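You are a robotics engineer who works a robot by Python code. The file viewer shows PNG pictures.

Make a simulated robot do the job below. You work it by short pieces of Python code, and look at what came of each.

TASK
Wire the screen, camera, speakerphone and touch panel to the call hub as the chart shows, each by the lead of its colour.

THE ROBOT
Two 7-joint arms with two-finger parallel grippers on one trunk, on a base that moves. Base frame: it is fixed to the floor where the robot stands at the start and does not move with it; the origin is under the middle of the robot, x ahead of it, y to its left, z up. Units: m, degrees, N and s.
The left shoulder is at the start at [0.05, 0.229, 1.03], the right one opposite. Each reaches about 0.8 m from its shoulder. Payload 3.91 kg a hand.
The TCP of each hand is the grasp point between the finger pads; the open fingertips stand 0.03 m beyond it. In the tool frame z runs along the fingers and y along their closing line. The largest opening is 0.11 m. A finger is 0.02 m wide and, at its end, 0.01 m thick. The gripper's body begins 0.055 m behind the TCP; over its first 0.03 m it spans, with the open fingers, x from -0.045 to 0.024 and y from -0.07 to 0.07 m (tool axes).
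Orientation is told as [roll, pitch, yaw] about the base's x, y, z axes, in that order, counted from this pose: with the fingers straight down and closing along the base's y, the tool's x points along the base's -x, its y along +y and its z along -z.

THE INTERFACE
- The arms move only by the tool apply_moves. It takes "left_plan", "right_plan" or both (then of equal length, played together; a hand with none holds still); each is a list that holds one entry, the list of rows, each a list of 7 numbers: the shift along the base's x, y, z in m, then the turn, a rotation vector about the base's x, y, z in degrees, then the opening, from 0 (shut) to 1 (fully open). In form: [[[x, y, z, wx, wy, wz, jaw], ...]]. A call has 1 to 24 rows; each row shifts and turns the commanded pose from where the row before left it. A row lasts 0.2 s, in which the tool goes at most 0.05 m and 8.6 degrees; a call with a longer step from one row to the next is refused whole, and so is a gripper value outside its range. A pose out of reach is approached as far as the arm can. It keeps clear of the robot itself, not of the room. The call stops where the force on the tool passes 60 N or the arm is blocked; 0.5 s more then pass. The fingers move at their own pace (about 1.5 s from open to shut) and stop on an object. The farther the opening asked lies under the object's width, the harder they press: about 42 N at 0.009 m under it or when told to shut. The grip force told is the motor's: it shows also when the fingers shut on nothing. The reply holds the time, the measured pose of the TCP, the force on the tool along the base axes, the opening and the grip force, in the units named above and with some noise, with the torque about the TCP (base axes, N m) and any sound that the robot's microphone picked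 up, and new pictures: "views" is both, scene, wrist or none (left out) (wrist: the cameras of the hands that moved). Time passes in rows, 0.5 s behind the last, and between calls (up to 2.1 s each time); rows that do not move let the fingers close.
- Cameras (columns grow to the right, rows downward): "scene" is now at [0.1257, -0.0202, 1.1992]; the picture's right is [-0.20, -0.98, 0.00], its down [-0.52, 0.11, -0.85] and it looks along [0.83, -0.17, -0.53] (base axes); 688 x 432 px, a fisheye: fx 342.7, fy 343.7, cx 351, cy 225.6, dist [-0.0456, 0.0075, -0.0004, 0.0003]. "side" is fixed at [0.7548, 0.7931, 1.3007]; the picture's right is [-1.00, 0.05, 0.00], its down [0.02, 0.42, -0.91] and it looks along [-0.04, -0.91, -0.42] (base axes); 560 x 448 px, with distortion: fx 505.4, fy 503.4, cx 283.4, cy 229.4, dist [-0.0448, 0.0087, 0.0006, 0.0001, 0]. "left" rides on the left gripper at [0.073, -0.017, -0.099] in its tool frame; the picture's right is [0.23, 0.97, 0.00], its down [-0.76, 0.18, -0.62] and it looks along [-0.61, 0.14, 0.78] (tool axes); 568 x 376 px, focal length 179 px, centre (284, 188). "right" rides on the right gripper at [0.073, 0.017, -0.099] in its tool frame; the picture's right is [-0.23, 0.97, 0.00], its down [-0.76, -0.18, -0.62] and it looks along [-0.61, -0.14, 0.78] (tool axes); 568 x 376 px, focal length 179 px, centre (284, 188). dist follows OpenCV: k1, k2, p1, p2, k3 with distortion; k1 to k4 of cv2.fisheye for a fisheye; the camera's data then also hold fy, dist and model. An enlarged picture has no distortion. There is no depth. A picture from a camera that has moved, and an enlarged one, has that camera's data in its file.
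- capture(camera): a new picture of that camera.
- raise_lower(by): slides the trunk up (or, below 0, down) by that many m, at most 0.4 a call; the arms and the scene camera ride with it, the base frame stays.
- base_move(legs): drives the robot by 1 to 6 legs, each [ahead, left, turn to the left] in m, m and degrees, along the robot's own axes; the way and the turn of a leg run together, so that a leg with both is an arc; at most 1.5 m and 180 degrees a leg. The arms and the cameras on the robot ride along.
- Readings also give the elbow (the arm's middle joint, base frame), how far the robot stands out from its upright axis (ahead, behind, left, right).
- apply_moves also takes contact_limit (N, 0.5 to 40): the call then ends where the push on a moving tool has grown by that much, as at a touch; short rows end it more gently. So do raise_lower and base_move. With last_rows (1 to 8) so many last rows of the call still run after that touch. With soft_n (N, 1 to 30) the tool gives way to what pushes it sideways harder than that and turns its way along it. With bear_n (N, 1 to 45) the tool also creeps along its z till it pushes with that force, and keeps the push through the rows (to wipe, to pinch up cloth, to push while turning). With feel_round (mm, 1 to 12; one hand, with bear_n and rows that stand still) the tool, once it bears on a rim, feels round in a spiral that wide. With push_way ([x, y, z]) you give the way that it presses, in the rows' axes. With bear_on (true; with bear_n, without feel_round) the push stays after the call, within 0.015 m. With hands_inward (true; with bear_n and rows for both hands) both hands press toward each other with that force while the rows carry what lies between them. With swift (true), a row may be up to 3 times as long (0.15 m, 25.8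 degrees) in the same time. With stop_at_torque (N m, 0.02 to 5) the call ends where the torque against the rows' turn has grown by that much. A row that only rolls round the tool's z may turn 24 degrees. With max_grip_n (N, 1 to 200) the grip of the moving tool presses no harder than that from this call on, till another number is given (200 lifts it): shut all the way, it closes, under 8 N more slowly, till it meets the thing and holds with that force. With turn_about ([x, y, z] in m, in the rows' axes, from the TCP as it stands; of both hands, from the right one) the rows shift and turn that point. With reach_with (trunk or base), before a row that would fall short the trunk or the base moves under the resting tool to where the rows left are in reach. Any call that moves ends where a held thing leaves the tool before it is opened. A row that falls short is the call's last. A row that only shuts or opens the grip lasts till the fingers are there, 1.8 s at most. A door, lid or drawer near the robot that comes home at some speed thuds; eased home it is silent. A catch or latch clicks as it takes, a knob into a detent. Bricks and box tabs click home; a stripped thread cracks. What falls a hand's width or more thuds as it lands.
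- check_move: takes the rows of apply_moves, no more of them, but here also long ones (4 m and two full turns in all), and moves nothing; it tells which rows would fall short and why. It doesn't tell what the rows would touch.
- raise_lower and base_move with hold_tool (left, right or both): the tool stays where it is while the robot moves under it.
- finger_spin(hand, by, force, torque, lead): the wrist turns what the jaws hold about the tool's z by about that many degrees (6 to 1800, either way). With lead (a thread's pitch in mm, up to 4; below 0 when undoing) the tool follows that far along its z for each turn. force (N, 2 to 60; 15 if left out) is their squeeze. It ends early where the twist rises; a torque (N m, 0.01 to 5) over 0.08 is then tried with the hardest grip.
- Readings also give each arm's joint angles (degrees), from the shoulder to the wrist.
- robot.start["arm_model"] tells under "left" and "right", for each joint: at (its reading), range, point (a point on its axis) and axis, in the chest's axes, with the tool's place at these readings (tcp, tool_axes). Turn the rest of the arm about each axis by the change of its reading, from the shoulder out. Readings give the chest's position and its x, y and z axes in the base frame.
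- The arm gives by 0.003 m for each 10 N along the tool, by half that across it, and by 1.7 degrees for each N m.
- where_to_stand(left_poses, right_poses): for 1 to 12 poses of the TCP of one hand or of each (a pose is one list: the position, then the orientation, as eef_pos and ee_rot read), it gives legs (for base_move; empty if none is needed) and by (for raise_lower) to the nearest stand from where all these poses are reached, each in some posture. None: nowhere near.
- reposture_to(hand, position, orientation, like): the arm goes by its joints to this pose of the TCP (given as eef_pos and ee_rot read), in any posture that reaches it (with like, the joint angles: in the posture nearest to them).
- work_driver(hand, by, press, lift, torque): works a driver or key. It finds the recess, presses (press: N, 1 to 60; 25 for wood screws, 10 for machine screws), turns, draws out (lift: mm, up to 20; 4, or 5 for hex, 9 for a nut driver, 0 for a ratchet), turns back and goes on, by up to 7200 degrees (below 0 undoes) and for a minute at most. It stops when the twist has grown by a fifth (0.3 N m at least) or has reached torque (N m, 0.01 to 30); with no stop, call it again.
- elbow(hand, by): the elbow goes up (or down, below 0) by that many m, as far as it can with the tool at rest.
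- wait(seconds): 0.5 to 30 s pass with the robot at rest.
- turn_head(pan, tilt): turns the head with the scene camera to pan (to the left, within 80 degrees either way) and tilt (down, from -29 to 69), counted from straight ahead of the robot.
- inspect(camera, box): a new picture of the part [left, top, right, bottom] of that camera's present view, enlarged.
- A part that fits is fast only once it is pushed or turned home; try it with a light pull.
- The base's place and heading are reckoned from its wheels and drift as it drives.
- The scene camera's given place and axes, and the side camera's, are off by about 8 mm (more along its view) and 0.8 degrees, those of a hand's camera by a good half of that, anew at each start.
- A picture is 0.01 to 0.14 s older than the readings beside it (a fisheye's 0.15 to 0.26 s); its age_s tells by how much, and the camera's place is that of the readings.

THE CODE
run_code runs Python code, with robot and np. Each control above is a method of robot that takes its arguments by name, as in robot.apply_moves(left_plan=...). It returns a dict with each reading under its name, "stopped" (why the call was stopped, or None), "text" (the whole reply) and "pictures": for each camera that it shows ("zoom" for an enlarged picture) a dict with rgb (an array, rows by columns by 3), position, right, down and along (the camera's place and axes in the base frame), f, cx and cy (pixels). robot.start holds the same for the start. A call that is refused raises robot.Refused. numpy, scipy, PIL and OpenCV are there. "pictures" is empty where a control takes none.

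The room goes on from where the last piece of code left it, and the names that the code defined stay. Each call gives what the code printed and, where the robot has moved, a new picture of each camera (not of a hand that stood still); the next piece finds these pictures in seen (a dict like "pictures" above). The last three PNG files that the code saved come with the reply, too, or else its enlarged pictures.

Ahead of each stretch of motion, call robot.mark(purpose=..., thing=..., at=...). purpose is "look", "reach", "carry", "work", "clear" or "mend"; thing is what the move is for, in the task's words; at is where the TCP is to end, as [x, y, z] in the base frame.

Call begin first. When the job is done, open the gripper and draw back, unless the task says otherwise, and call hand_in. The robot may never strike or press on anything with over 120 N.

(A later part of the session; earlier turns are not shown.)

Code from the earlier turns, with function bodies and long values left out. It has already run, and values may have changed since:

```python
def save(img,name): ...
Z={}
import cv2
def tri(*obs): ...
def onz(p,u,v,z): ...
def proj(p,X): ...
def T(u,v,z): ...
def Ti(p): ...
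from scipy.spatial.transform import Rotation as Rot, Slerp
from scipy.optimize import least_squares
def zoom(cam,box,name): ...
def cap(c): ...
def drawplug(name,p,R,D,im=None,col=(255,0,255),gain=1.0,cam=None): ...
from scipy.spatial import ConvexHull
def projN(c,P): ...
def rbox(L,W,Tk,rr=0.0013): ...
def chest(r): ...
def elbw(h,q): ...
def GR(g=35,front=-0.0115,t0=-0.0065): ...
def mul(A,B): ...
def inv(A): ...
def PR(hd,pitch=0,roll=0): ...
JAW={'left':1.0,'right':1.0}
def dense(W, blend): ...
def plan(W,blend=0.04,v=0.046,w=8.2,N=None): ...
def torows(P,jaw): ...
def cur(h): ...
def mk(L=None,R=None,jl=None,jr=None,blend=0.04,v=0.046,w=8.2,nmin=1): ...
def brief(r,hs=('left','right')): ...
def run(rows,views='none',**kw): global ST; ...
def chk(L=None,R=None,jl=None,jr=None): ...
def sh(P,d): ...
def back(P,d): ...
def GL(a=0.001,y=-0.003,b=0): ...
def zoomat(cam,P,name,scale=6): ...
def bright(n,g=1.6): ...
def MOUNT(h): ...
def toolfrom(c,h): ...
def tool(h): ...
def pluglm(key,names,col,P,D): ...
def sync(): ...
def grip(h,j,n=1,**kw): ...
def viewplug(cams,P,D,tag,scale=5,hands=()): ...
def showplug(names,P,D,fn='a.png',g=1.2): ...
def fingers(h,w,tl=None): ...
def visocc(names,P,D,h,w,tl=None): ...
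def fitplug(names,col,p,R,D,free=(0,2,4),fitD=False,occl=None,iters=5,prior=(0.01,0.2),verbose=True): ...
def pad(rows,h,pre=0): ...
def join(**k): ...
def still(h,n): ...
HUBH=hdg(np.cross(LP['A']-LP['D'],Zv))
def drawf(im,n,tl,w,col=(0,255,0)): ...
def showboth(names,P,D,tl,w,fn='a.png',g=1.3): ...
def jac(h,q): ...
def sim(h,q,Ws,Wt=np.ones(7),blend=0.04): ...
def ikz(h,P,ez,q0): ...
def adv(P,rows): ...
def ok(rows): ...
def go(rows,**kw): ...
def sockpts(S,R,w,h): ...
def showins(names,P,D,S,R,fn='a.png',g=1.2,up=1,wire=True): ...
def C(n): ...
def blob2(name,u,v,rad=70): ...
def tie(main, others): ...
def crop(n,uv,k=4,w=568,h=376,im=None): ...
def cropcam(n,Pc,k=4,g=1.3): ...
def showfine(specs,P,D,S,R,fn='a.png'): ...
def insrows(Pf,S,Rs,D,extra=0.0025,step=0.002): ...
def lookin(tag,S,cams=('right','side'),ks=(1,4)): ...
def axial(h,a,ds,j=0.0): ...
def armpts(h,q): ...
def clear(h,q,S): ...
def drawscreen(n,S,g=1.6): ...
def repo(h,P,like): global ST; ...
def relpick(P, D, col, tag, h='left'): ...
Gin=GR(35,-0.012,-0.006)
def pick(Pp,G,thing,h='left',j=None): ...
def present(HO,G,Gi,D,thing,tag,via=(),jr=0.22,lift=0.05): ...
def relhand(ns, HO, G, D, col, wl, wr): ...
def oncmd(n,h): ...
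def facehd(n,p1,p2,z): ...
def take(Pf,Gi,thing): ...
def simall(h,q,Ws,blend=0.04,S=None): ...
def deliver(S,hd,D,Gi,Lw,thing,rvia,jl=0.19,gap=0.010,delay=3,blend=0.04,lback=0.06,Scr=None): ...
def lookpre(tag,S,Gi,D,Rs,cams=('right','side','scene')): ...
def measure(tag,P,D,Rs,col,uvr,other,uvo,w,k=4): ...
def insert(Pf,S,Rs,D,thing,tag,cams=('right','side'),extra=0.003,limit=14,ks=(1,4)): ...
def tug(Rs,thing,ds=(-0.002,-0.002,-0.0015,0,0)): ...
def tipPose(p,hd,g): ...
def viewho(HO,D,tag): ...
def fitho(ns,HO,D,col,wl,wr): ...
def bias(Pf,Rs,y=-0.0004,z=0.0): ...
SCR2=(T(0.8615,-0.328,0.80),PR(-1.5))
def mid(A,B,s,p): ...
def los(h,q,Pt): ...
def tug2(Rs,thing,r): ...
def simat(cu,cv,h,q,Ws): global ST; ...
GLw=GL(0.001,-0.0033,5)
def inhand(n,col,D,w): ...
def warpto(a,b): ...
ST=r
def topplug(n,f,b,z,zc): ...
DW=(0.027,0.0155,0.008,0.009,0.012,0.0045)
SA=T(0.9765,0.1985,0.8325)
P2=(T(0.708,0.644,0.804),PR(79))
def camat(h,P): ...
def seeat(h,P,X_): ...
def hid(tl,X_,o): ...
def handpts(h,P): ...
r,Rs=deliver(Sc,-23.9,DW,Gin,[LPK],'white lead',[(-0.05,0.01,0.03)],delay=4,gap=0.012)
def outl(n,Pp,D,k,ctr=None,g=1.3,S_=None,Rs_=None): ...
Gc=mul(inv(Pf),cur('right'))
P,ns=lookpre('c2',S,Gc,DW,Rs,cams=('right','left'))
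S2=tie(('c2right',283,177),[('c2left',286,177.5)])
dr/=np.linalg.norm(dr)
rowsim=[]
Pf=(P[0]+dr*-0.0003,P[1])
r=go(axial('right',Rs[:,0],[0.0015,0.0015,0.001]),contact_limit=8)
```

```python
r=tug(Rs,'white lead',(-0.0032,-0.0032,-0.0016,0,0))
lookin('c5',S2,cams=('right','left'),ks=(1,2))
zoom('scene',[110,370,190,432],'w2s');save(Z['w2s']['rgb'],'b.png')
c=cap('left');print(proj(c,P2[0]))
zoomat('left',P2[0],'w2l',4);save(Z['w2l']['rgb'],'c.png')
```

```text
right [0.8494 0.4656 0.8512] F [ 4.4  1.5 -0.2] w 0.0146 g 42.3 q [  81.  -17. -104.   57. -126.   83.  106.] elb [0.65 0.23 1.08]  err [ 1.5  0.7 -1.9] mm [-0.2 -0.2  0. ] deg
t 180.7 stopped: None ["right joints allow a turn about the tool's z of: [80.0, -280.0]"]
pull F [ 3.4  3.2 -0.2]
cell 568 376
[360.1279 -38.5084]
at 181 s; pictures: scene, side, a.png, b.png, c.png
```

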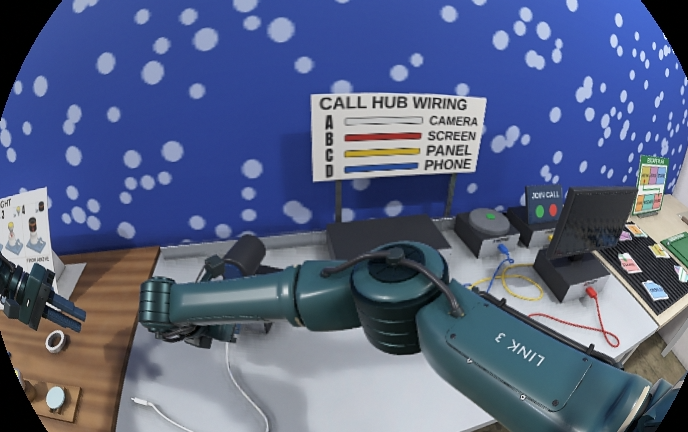

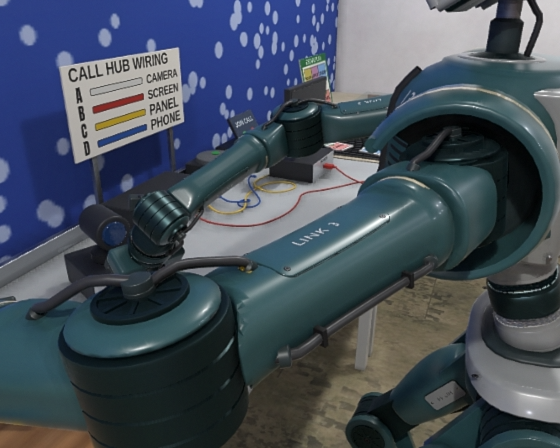

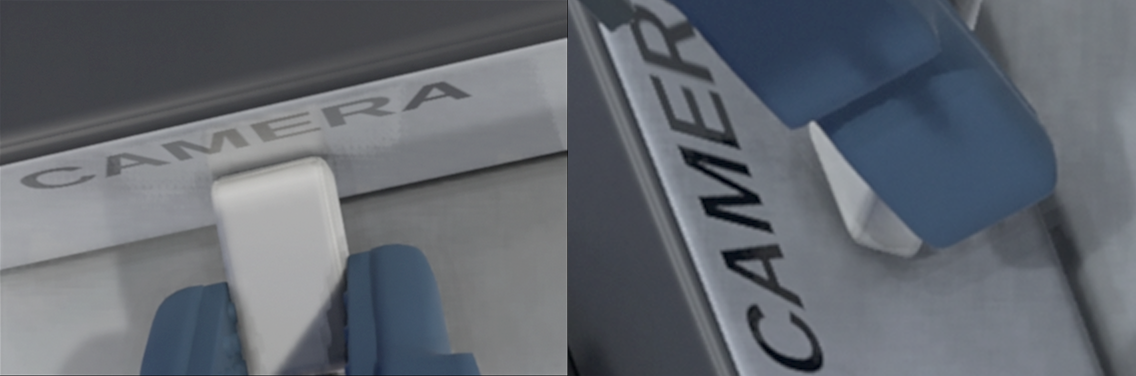

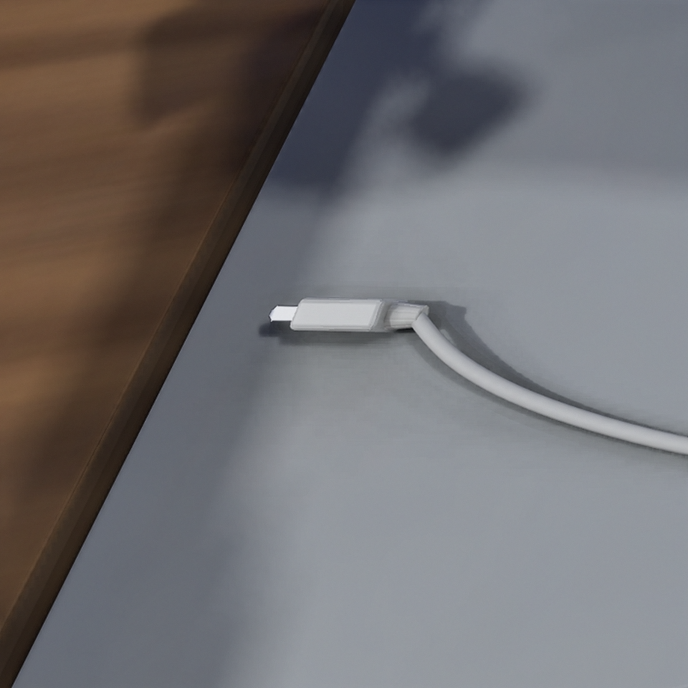

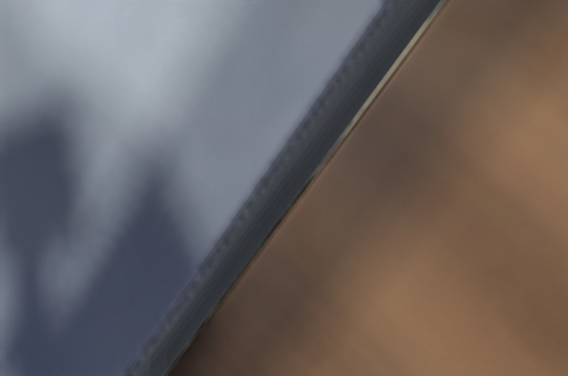

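```python
W2=topplug('w2s',(296,315),(378,316),0.8155,0.8083)
print('GLw',GLw[0],GL()[0])
hd2=np.degrees(np.arctan2(W2[1][1,0],W2[1][0,0]))+25.5
ims=[]
for ro in(60,70,80,90):
    Pp=(W2[0]+T(0.00775*np.cos(np.radians(ro)),0,0),PR(hd2,0,ro));ims.append(outl('w2s',Pp,DW,2.5,ctr=W2[0]-0.012*W2[1][:,0]))
save(np.vstack([np.hstack(ims[:2]),np.hstack(ims[2:])]),'a.png')
zoom('scene',[120,300,300,432],'cab');save(Z['cab']['rgb'],'b.png')
HO2=(T(0.79,0.36,0.94),PR(12,0,35))
Rw=back(mul(HO2,Gin),0.035)
qr=ST['right_joint angles'];ql=ST['left_joint angles']
qr2=simall('right',qr,[back(cur('right'),0.06),Rw])
Lg=mul(W2,GLw);Lpre=sh(Lg,[0,0,0.05])
ql2=simall('left',ql,[Lpre]);ql3,m,j=sim('left',ql2,[Lg,sh(Lg,[0,0,0.07]),mul(HO2,GLw)]);print(ql3.round(),m,j)
print([Ti(x).round(2) for x in armpts('right',qr2)],[Ti(x).round(2) for x in armpts('left',ql2)])
print(Ti(cur('left')[0]),Ti(Lpre[0]))
```

```text
[0.7147 0.6376 0.8083] 78.4 len 0.0265
GLw [0.0036 0.0266 0.    ] [0.001 0.027 0.   ]
right end q [  86.   46.  -92.  129. -126.   50.   96.] margin 6 j6min 50 screen clearance 9 elbow [ 0.6  -0.08  1.12]
left end q [  90.   67. -102.  114.  -90.   77.  -56.] margin 6 j6min 63 screen clearance 9 elbow [0.5  0.86 1.13]
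[  75.   43.  -83.  102.  -68.   42. -128.] 26.87760814342768 41.80407506725845
[array([0.37, 0.12, 1.13]), array([ 0.6 , -0.08,  1.12]), array([0.65, 0.21, 1.11]), array([0.74, 0.32, 0.98])] [array([0.36, 0.58, 1.13]), array([0.5 , 0.86, 1.13]), array([0.72, 0.66, 1.07]), array([0.72, 0.64, 0.88])]
[0.81  0.76  0.925] [0.7155 0.6412 0.8849]
at 181 s; pictures: a.png, b.png
```

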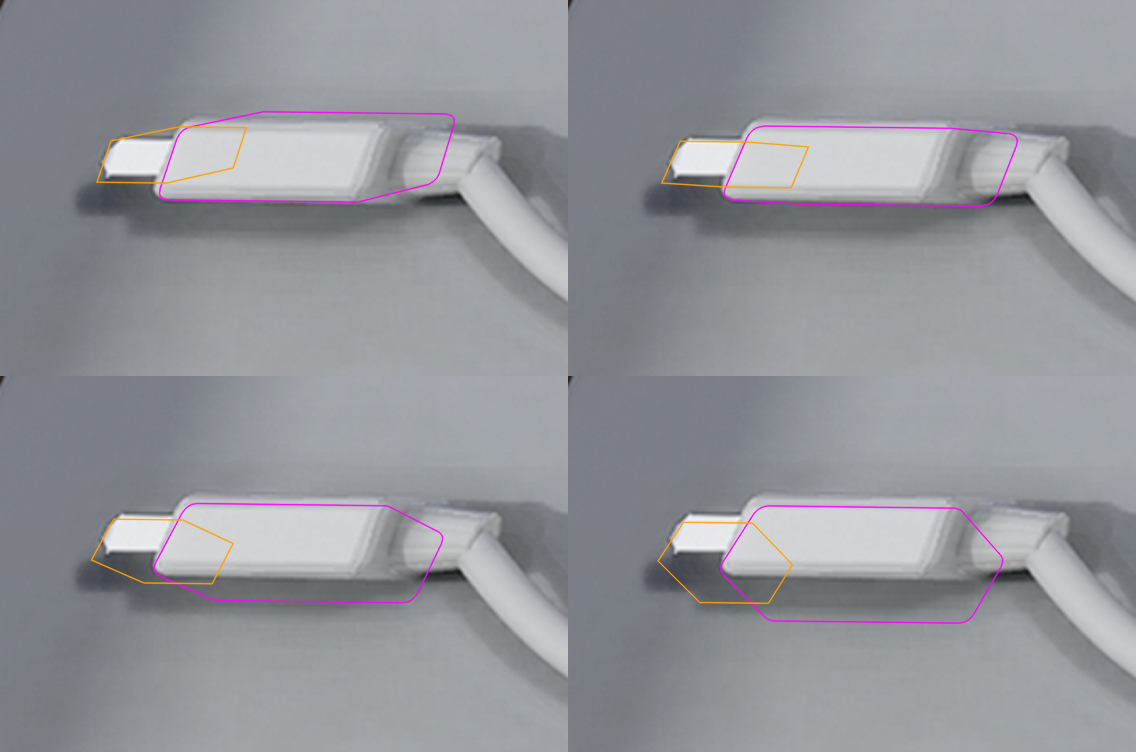

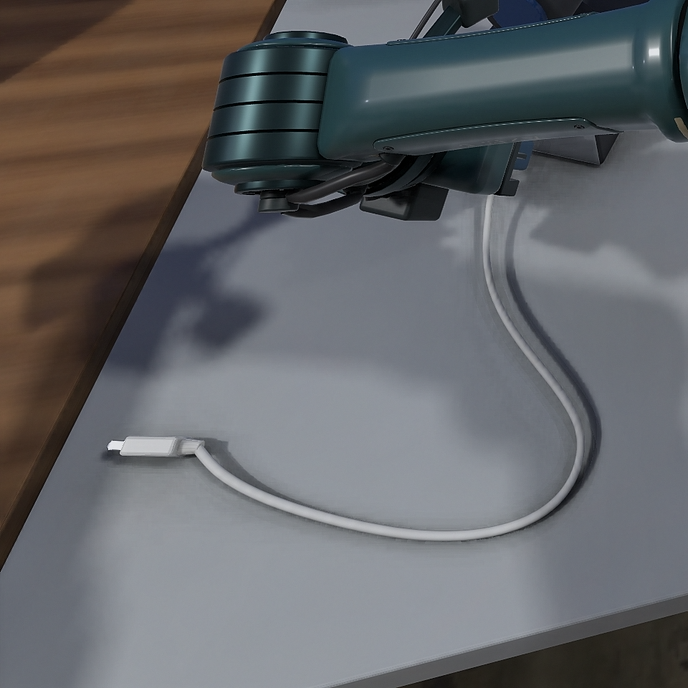

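```python
pts=[onz(C('cab'),u,v,z) for u,v,z in[(488,195,.83),(490,280,.815),(545,370,.81),(582,450,.81),(540,515,.803),(440,537,.802),(320,517,.802),(240,485,.803),(200,450,.808)]]
print([Ti(p)[:2].round(2) for p in pts],sum(np.linalg.norm(a-b) for a,b in zip(pts,pts[1:])))
W2=(W2[0]+T(0.003,-0.0006,0),W2[1]);Lg=mul(W2,GLw);Lpre=sh(Lg,[0,0,0.045])
j0=JAW['right'];JAW['right']=0.235
b=mk(None,[back(cur('right'),0.065),Rw],blend=0.04)['right']
a=mk([sh(Lpre,T(0.015,0.02,0.02)),Lpre],jl=0.235,blend=0.03,nmin=len(b)-2)['left']
rows=join(left=still('left',4)+a,right=b);JAW['right']=j0
print(len(a),len(b))
assert ok(rows)
robot.mark(purpose='clear',thing='white lead',at=list(Rw[0]))
grip('right',0.235)
robot.mark(purpose='reach',thing='white lead',at=list(Lpre[0]))
r=run(rows)
zoomat('left',W2[0]-0.01*W2[1][:,0],'p2l',4);oncmd('p2l','left');zoomat('scene',W2[0],'p2s',6)
Pp=(W2[0],PR(hd2,0,67))
save(np.hstack([drawf(outl('p2l',Pp,DW,1,ctr=W2[0]-0.01*W2[1][:,0]),'p2l',Lg,0.0257) ,outl('p2s',Pp,DW,1.5)]),'a.png');save(Z['p2l']['rgb'],'b.png')
```

```text
[array([0.83, 0.46]), array([0.78, 0.46]), array([0.72, 0.42]), array([0.67, 0.4 ]), array([0.65, 0.42]), array([0.65, 0.47]), array([0.67, 0.53]), array([0.69, 0.58]), array([0.71, 0.6 ])] 0.40644827340929457
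11 9
right [0.8496 0.4649 0.8518] F [ 0.3 -0.8  0.3] w 0.0258 g 0.1 q [  81.  -17. -104.   56. -126.   83.  106.] elb [0.66 0.23 1.08]  err [ 1.8 -0.1 -1.3] mm [-0.2 -0.1  0. ] deg
t 181.7 stopped: None ["right joints allow a turn about the tool's z of: [80.0, -280.0]"]
left [0.7189 0.6423 0.8799] F [-0.   0.3 -0.8] w 0.0258 g 0.1 q [  88.   66. -100.  112.  -91.   76.  -56.] elb [0.5  0.86 1.13]  err [0.5 1.7 0. ] mm [-0.   0.  -0.2] deg
right [0.7376 0.321  0.978 ] F [ 0.6 -0.1 -0.4] w 0.0258 g 0.1 q [  85.   46.  -92.  130. -127.   50.   96.] elb [ 0.6  -0.09  1.12]  err [-1.9 -0.5 -0.7] mm [-0.2 -0.1 -0.2] deg
t 185.1 stopped: None ["left joints allow a turn about the tool's z of: [110.0, -220.0]", "right joints allow a turn about the tool's z of: [130.0, -330.0]"]
at 185 s; pictures: scene, right, left, side, a.png, b.png
```

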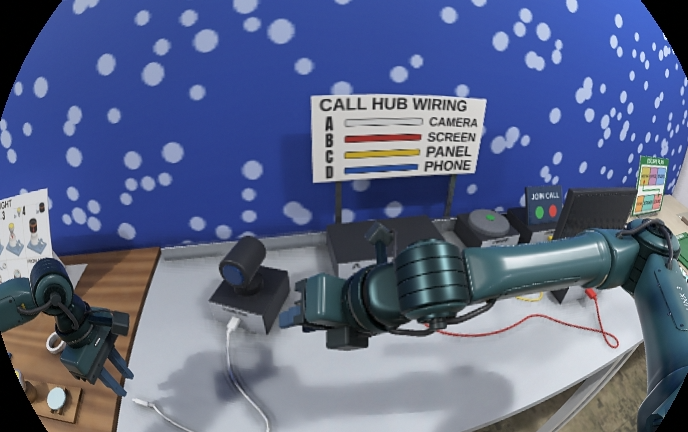

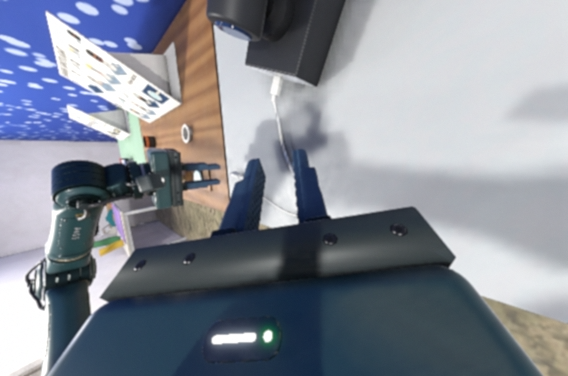

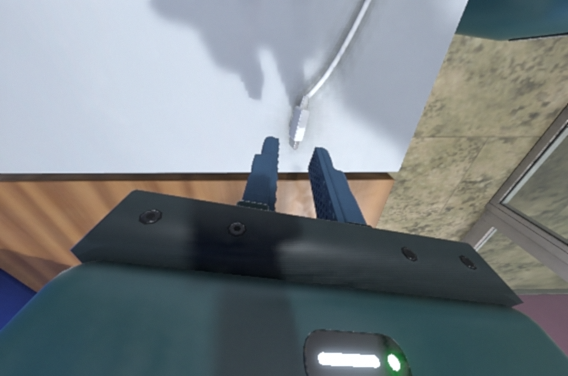

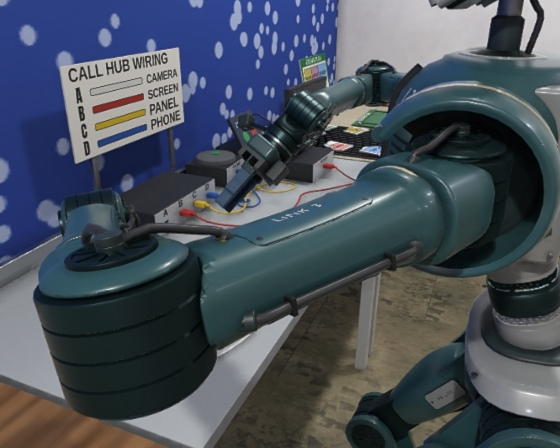

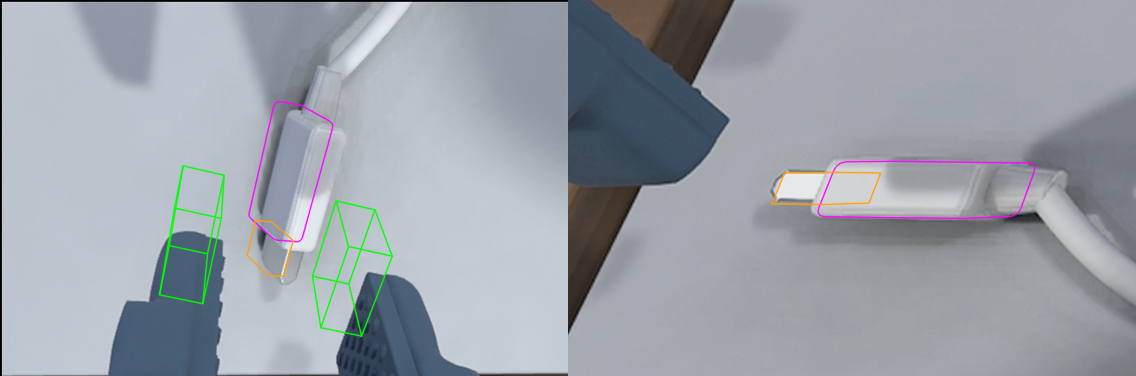

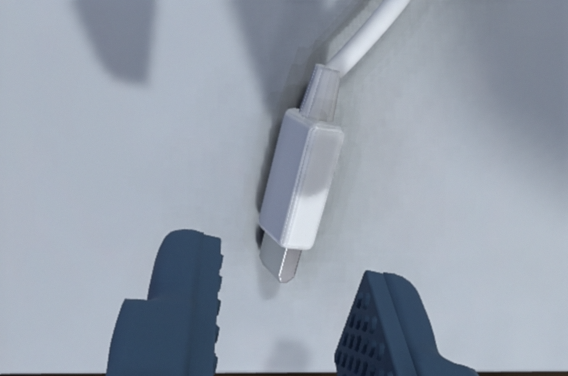

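```python
def fitpts(n,pts,Pp,D,free,sig):
    c=C(n);pts=np.array(pts,float)
    def up(x):
        d=np.zeros(6);d[list(free)]=x;return Pp[0]+d[:3],Rot.from_rotvec([0,0,d[5]]).as_matrix()@Pp[1]@Rot.from_rotvec([d[3],0,0]).as_matrix()
    def f(x):
        p,R=up(x);uv=projN(c,p+rbox(*D[:3])@R.T);eq=ConvexHull(uv).equations
        return np.r_[(pts@eq[:,:2].T+eq[:,2]).max(1),x/np.array(sig)]
    s=least_squares(f,np.zeros(len(free)),x_scale=sig,diff_step=None);print('d',s.x.round(4),'res',s.fun[:len(pts)].round(1));return up(s.x)
sil=[(283,120),(274,160),(260,214),(342,145),(330,190),(316,240),(272,237),(298,249),(293,108),(338,126)]
Pq=fitpts('p2l',sil,(Pp[0]+T(-0.003,0.001,0),Pp[1]),DW,(0,1,3,5),(0.005,0.005,0.15,0.05))
print(Ti(Pq[0]),Ti(Pp[0]),np.degrees(np.arctan2(Pq[1][1,0],Pq[1][0,0]))+25.5,np.degrees(np.arcsin(Pq[1][2,1])))
save(outl('p2l',Pq,DW,2,ctr=Pq[0]-0.01*Pq[1][:,0],g=0.7),'a.png')
```

```text
d [ 0.0002  0.0011 -0.0483 -0.0022] res [ 0.1 -0.6  0.2 -0.8  0.3  0.8  2.1  1.5  1.9  1. ]
[0.7145 0.6391 0.8083] [0.7177 0.637  0.8083] 78.22856243703825 64.23337606587963
at 185 s; pictures: a.png
```

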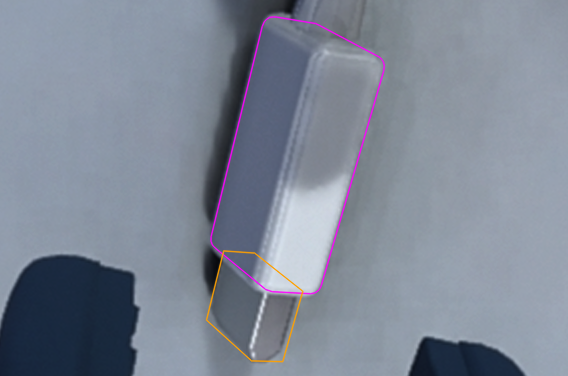

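```python
mid=(Pq[0]+cur('left')[0]+0.03*cur('left')[1][:,2])/2
zoomat('right',mid,'p2r',6);oncmd('p2r','right');zoomat('scene',mid,'p2s',6)
ims=[]
for n in('p2r','p2s'):
    im=drawf(drawplug(n,*Pq,DW),n,cur('left'),0.0258);ims.append(cv2.resize(im,None,fx=1.5 if n=='p2r' else 1,fy=1.5 if n=='p2r' else 1))
save(ims[0],'a.png');save(ims[1],'b.png');save(cv2.resize(Z['p2r']['rgb'],None,fx=1.5,fy=1.5),'c.png')
print(ST['chest position'],Ti(C('p2r')['position']))
```

```text
[0.4369, 0.1814, 1.1357] [0.762  0.2348 1.0669]
at 185 s; pictures: a.png, b.png, c.png
```

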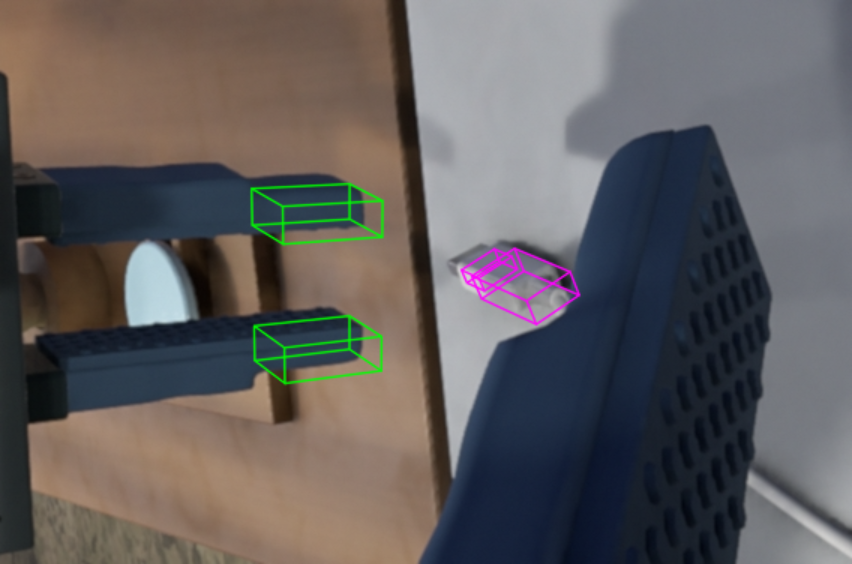

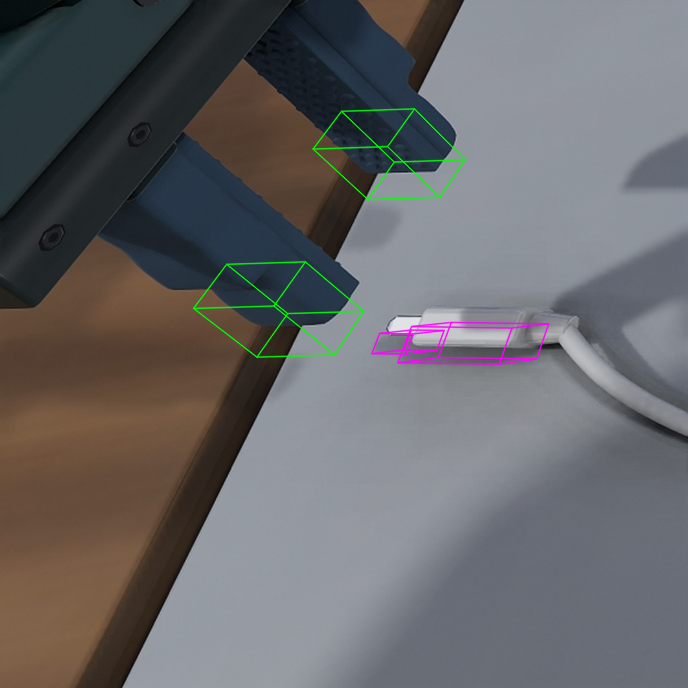

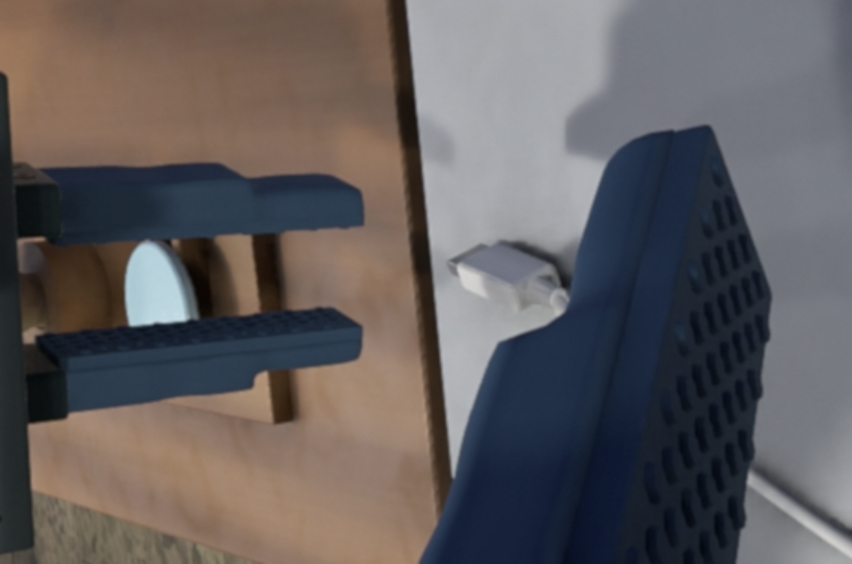

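```python
GL2=GL(0.002,-0.002)
Pg2=(Pq[0]+T(0.0006,0,0),PR(78.2,0,76));Lg=mul(Pg2,GL2)
print('lowest corner',min(Lg[0][2]+(Lg[1]@np.array([x,y,0.03]))[2] for x in(-.01,.01) for y in(-.0198,.0198)))
robot.mark(purpose='reach',thing='white lead',at=list(Lg[0]))
rows=mk([back(Lg,0.02),Lg],jl=0.178,blend=0.008,v=0.016)
r=go(rows)
assert not r['stopped'] and np.linalg.norm(r['left_force'])<4
r=grip('left',0.0)
zoomat('left',Pg2[0]-0.01*Pg2[1][:,0],'p3l',5);oncmd('p3l','left');zoomat('scene',Pg2[0],'p3s',6)
save(np.hstack([outl('p3l',Pg2,DW,1,ctr=Pg2[0]-0.01*Pg2[1][:,0],g=0.8),cropcam('p3s',Pg2[0],1.3)['rgb']]),'a.png')
```

```text
lowest corner 0.8015693550146921
left [0.709  0.6414 0.8364] F [0.1 0.  0.1] w 0.0197 g 0.0 q [  81.   71. -104.  122. -115.   63.  -45.] elb [0.48 0.87 1.11]  err [ 0.2 -1.   0.9] mm [ 0.1 -0.  -0.1] deg
t 186.5 stopped: None ["left joints allow a turn about the tool's z of: [130.0, -220.0]"]
left [0.7091 0.6418 0.8363] F [-0.8 -0.9 -0.6] w 0.0078 g 42.2 q [  81.   71. -104.  122. -115.   63.  -45.] elb [0.48 0.87 1.11]  err [ 0.2 -0.7  0.8] mm [ 0.1 -0.  -0.1] deg
t 187.3 stopped: None ["left joints allow a turn about the tool's z of: [130.0, -220.0]"]
at 187 s; pictures: scene, left, side, a.png
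```

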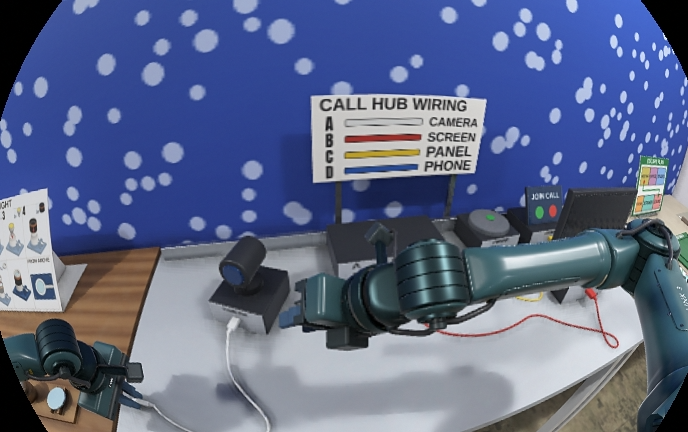

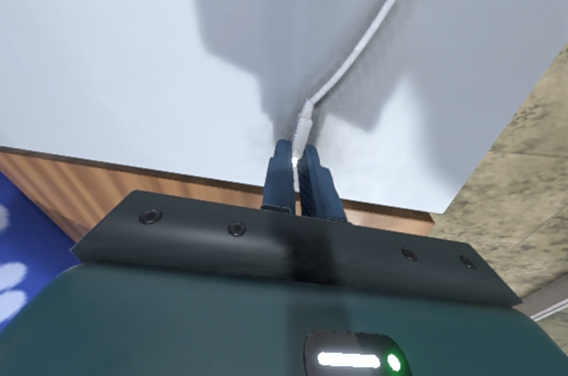

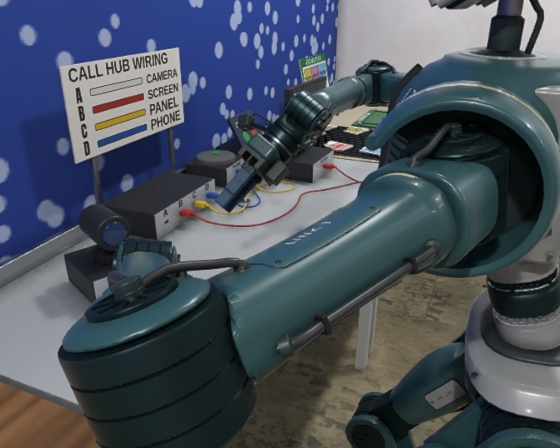

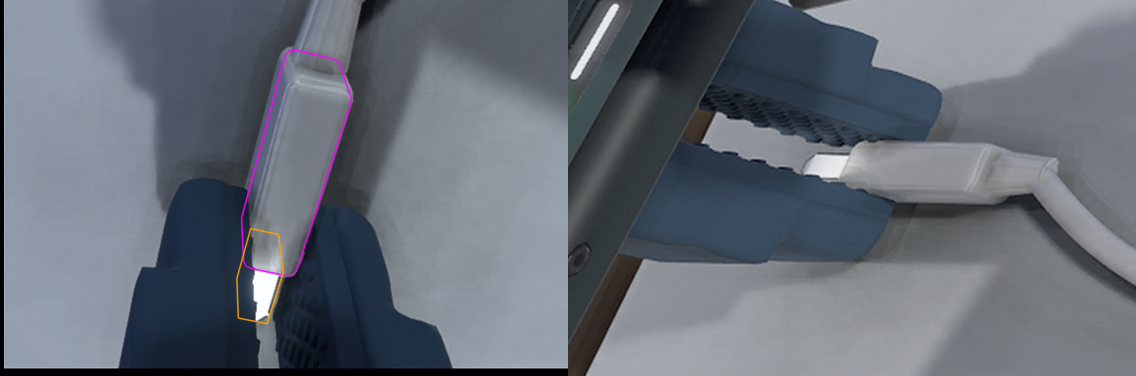

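```python
LH=mul(HO2,GL2)
W=[sh(Lg,T(0.003,-0.01,0.06)),sh(LH,T(-0.012,0.06,-0.005)),LH]
simall('left',ST['left_joint angles'],W,0.04)
robot.mark(purpose='carry',thing='white lead',at=list(LH[0]))
r=go(mk(W,blend=0.04))
ns=viewho(HO2,DW,'h10')
ims=[drawf(drawplug(n,*HO2,DW),n,cur(h),w) for n,h,w in zip(['h10right','h10left'],('left','left'),(0.0078,0.0078))]
save(np.vstack([np.hstack(ims),np.hstack([Z['h10right']['rgb'],Z['h10left']['rgb']])]),'a.png')
```

```text
left end q [  79.   45.  -89.  106.  -74.   34. -121.] margin 18 j6min 34 screen clearance 9 elbow [0.59 0.79 1.09]
left [0.7857 0.3829 0.9552] F [ 0.1  0.6 -0.6] w 0.0078 g 42.1 q [  80.   45.  -91.  106.  -73.   33. -122.] elb [0.59 0.79 1.09]  err [-1.5  0.1 -0.9] mm [-0.1 -0.2 -0. ] deg
t 190.3 stopped: None ["left joints allow a turn about the tool's z of: [50.0, -360.0]"]
at 190 s; pictures: scene, left, side, a.png
```

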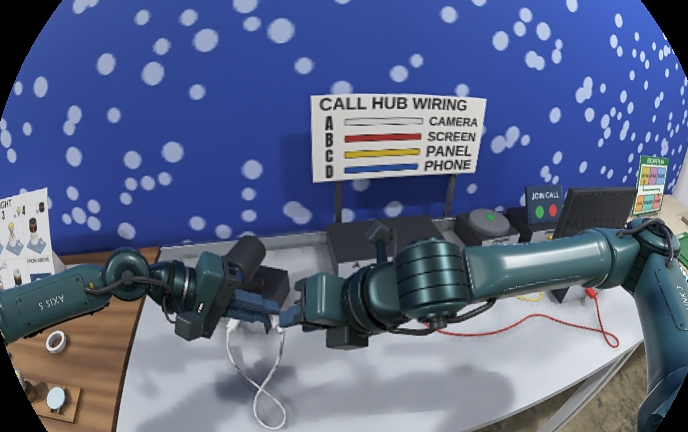

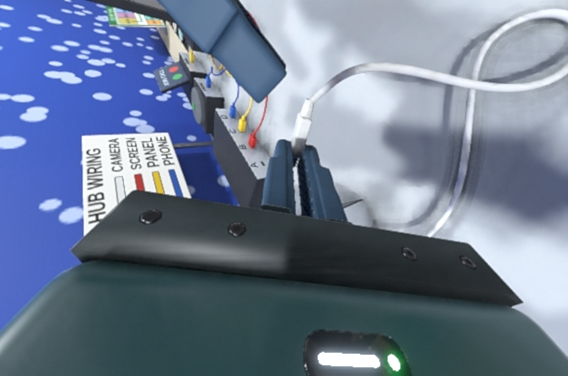

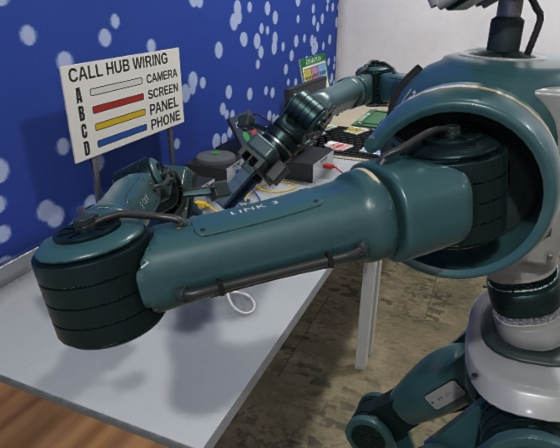

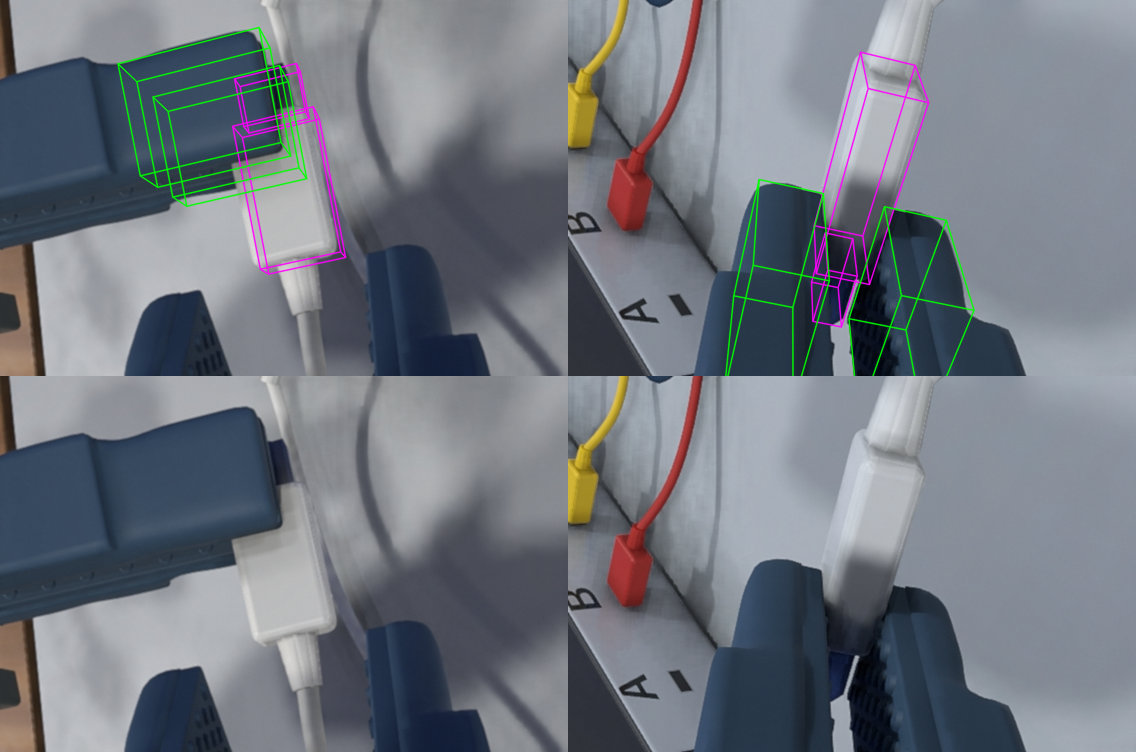

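```python
Pf2=(HO2[0]+HO2[1]@np.array([0.0008,0.0015,0]),HO2[1])
cl=cap('left')
SAl=tri((C('h10left'),680-568,305),(cap('side'),*proj(cap('side'),SA)))[0]
print('A by left cam on z',Ti(onz(C('h10left'),680-568,305,0.8335)),'B plug',Ti(onz(C('h10left'),632-568,228,0.8335)))
r=take(Pf2,Gin,'white lead')
SA=T(0.9765,0.199,0.8335);RsA=PR(HUBH);Ain=mul((SA-0.021*RsA[:,0],RsA),Gin);ql=ST['left_joint angles']
for (u,v,z) in [(0.77,0.47,1.0),(0.78,0.52,1.02),(0.76,0.55,1.02),(0.80,0.55,1.03)]:
  for hd,ro in [(12,35),(12,45),(0,40)]:
    P_=(T(u,v,z),mul((np.zeros(3),PR(hd,0,ro)),GL2)[1]);q,m,j=sim('left',ql,[back(cur('left'),0.06),P_]);o=camat('left',P_)[0]
    print((u,v,z),hd,ro,round(m),'losA',min(los('left',q,SA)),'cam',Ti(o).round(2),seeat('left',P_,SA),hid(Ain,SA-0.01*RsA[:,0],o))
```

```text
A by left cam on z [0.9765 0.2019 0.8335] B plug [0.9757 0.1511 0.8335]
right [0.757  0.3434 0.9556] F [-0.3  0.2 -0.1] w 0.0258 g 0.1 q [  82.   41.  -92.  124. -131.   49.   96.] elb [ 0.61 -0.06  1.1 ]  err [ 0.8  0.3 -0.5] mm [-0.2 -0.  -0.2] deg
t 191.5 stopped: None ["right joints allow a turn about the tool's z of: [130.0, -330.0]"]
right [0.7569 0.3435 0.9556] F [ 0.4 -0.   1.1] w 0.015 g 42.0 q [  82.   41.  -92.  124. -131.   49.   96.] elb [ 0.61 -0.06  1.1 ]  err [ 0.8  0.4 -0.5] mm [-0.2 -0.1 -0.1] deg
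t 192.3 stopped: None ["right joints allow a turn about the tool's z of: [130.0, -330.0]"]
left F [0.0, 0.0, -0.8]
(0.77, 0.47, 1.0) 12 35 33 losA 0.014 cam [0.68 0.52 1.07] (array([257., 145.]), np.float64(0.5)) [0.021, 0.01, 0.016, 0.051]
(0.77, 0.47, 1.0) 12 45 33 losA 0.014 cam [0.69 0.51 1.08] (array([233., 142.]), np.float64(0.49)) [0.021, 0.01, 0.012, 0.047]
(0.77, 0.47, 1.0) 0 40 29 losA 0.014 cam [0.7  0.53 1.08] (array([250., 170.]), np.float64(0.5)) [0.021, 0.011, 0.018, 0.053]
(0.78, 0.52, 1.02) 12 35 32 losA 0.041 cam [0.69 0.57 1.09] (array([256., 130.]), np.float64(0.54)) [0.022, 0.012, 0.022, 0.058]
(0.78, 0.52, 1.02) 12 45 34 losA 0.04 cam [0.7  0.56 1.1 ] (array([230., 126.]), np.float64(0.53)) [0.022, 0.013, 0.019, 0.054]
(0.78, 0.52, 1.02) 0 40 23 losA 0.041 cam [0.71 0.58 1.1 ] (array([247., 156.]), np.float64(0.54)) [0.022, 0.013, 0.024, 0.06]
(0.76, 0.55, 1.02) 12 35 28 losA 0.039 cam [0.67 0.6  1.09] (array([250., 129.]), np.float64(0.57)) [0.022, 0.012, 0.025, 0.061]
(0.76, 0.55, 1.02) 12 45 33 losA 0.039 cam [0.68 0.59 1.1 ] (array([224., 126.]), np.float64(0.56)) [0.022, 0.012, 0.022, 0.057]
(0.76, 0.55, 1.02) 0 40 20 losA 0.039 cam [0.69 0.61 1.1 ] (array([241., 157.]), np.float64(0.57)) [0.022, 0.013, 0.027, 0.063]
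(0.8, 0.55, 1.03) 12 35 27 losA 0.059 cam [0.71 0.6  1.1 ] (array([256., 117.]), np.float64(0.55)) [0.022, 0.014, 0.027, 0.063]
(0.8, 0.55, 1.03) 12 45 35 losA 0.04 cam [0.72 0.59 1.11] (array([229., 113.]), np.float64(0.55)) [0.022, 0.014, 0.024, 0.06]
(0.8, 0.55, 1.03) 0 40 19 losA 0.044 cam [0.73 0.61 1.11] (array([246., 145.]), np.float64(0.56)) [0.022, 0.015, 0.029, 0.065]
at 192 s; pictures: scene, right, side
```

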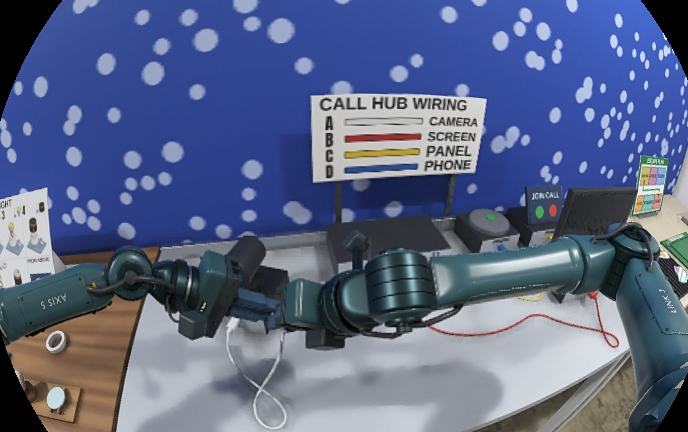

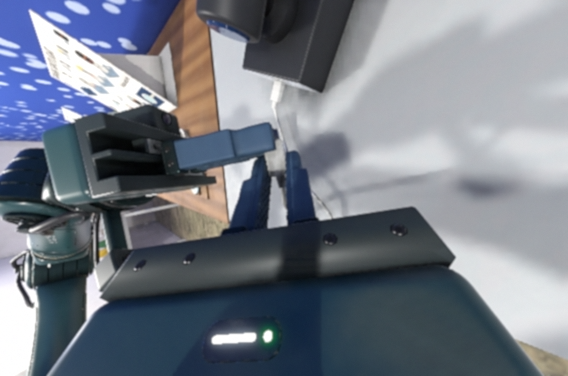

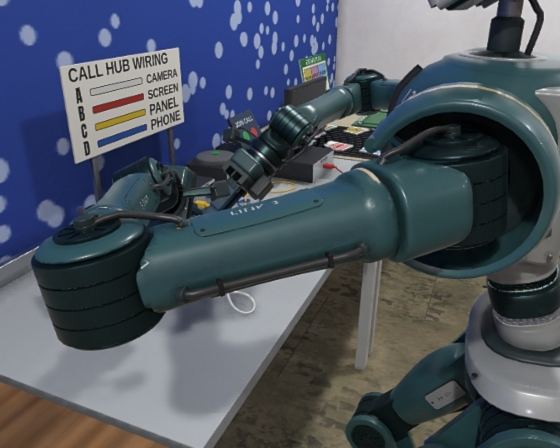

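```python
SA=T(0.9765,0.2015,0.8345)
r,Rs=deliver(SA,HUBH,DW,Gin,[back(cur('left'),0.15)],'white lead',[(-0.055,0.025,0.035)],delay=3,gap=0.010,Scr=SCR2)
P,ns=lookpre('a1',SA,Gin,DW,Rs,cams=('right','left'))
```

```text
left end q [  85.   66.  -81.  112.  -56.   50. -134.] margin 32 j6min 33 screen clearance 9 elbow [0.5  0.86 1.13]
right end q [  84.   33. -105.   88. -129.   56.   72.] margin 20 j6min 49 screen clearance 0.21 elbow [ 0.64 -0.03  1.1 ]
left [0.7857 0.3834 0.9554] F [-0.8  0.1 -0.6] w 0.0204 g 0.0 q [  80.   45.  -91.  106.  -73.   33. -122.] elb [0.59 0.79 1.1 ]  err [-1.5  0.5 -0.7] mm [-0.1 -0.2 -0. ] deg
t 192.9 stopped: None ["left joints allow a turn about the tool's z of: [50.0, -360.0]"]
left [0.7607 0.5039 1.0425] F [-0.4 -0.5  0.3] w 0.0204 g 0.1 q [  88.   66.  -83.  112.  -54.   50. -134.] elb [0.5  0.86 1.12]  err [-1.   0.8  0.4] mm [-0.1 -0.2 -0. ] deg
right [0.9193 0.1992 0.8536] F [ 0.3  0.7 -0.3] w 0.015 g 42.0 q [  86.   33. -106.   88. -128.   56.   72.] elb [ 0.64 -0.03  1.1 ]  err [-0.8 -1.5  0.5] mm [0.2 0.  0.1] deg
t 195.6 stopped: None ["left joints allow a turn about the tool's z of: [40.0, -340.0]", "right joints allow a turn about the tool's z of: [140.0, -260.0]"]
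cell 568 376
a1right socket at [274. 146.]
a1left socket at [282. 197.]
at 196 s; pictures: scene, right, left, side, a.png
```

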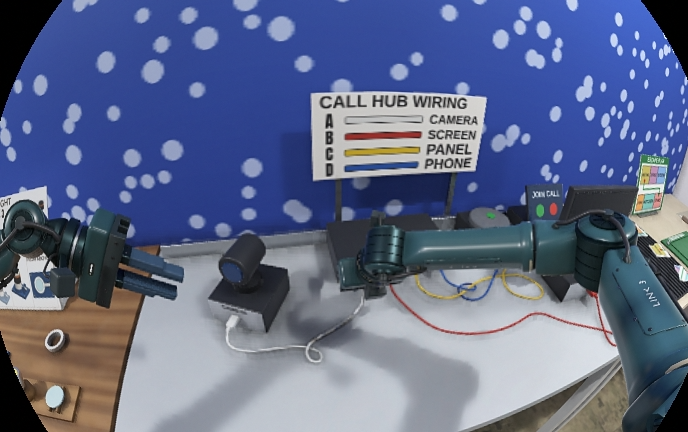

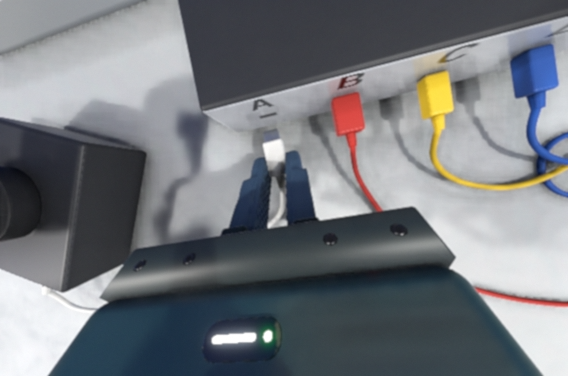

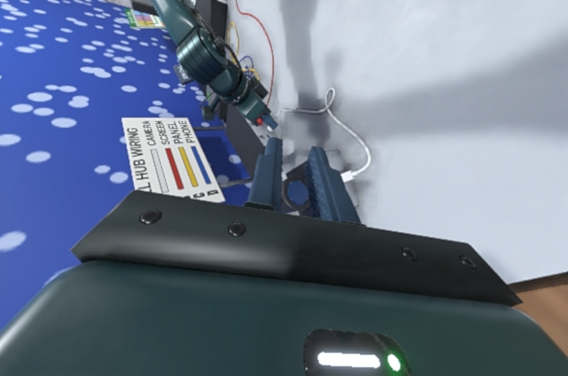

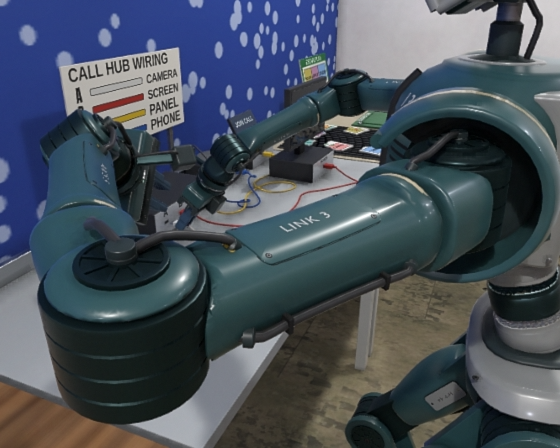

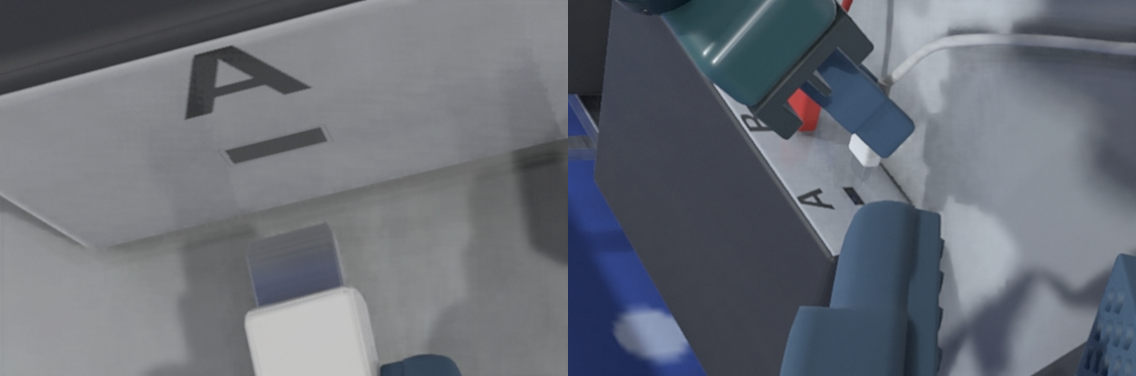

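```python
S=tie(('a1right',*blob2('a1right',277,145)),[('a1left',285.2,196.0)])
print('vs plan',(Rs.T@(S-SA)*1000).round(1))
a_=onz(C('a1right'),100,247,0.802);b_=onz(C('a1right'),567,136,0.802);d_=a_-b_;print('bottom edge hd',np.degrees(np.arctan2(d_[1],d_[0]))+25.5-90,'dist',(Rs.T@((a_+b_)/2-S)*1000).round(1))
dr=P[0]-C('a1right')['position'];dr/=np.linalg.norm(dr)
rowsim=[]
for dl in(-0.0012,0.0,0.0012):
    Pf=(P[0]+dr*dl+Rs@np.array([-0.0003,0.0,0]),P[1]);print(dl,(Rs.T@(Pf[0]-S)*1000).round(2))
    rowsim.append(np.hstack([outl('a1right',Pf,DW,1.5,ctr=P[0]+0.008*Rs[:,0],S_=S,Rs_=Rs),outl('a1left',Pf,DW,5,ctr=P[0]+0.007*Rs[:,0],S_=S,Rs_=Rs)]))
save(np.vstack(rowsim),'a.png')
```

```text
a1right blob 1518 276.2 145.2
socket [0.9771 0.2015 0.8329] shifts [array([ 0.6, -0. ,  0.3])]
vs plan [ 0.6 -0.  -1.6]
bottom edge hd 0.6363507245297342 dist [  2.   -1.6 -30.9]
-0.0012 [-20.17  -0.16   2.73]
0.0 [-19.9    0.02   1.57]
0.0012 [-19.63   0.21   0.42]
at 196 s; pictures: a.png
```

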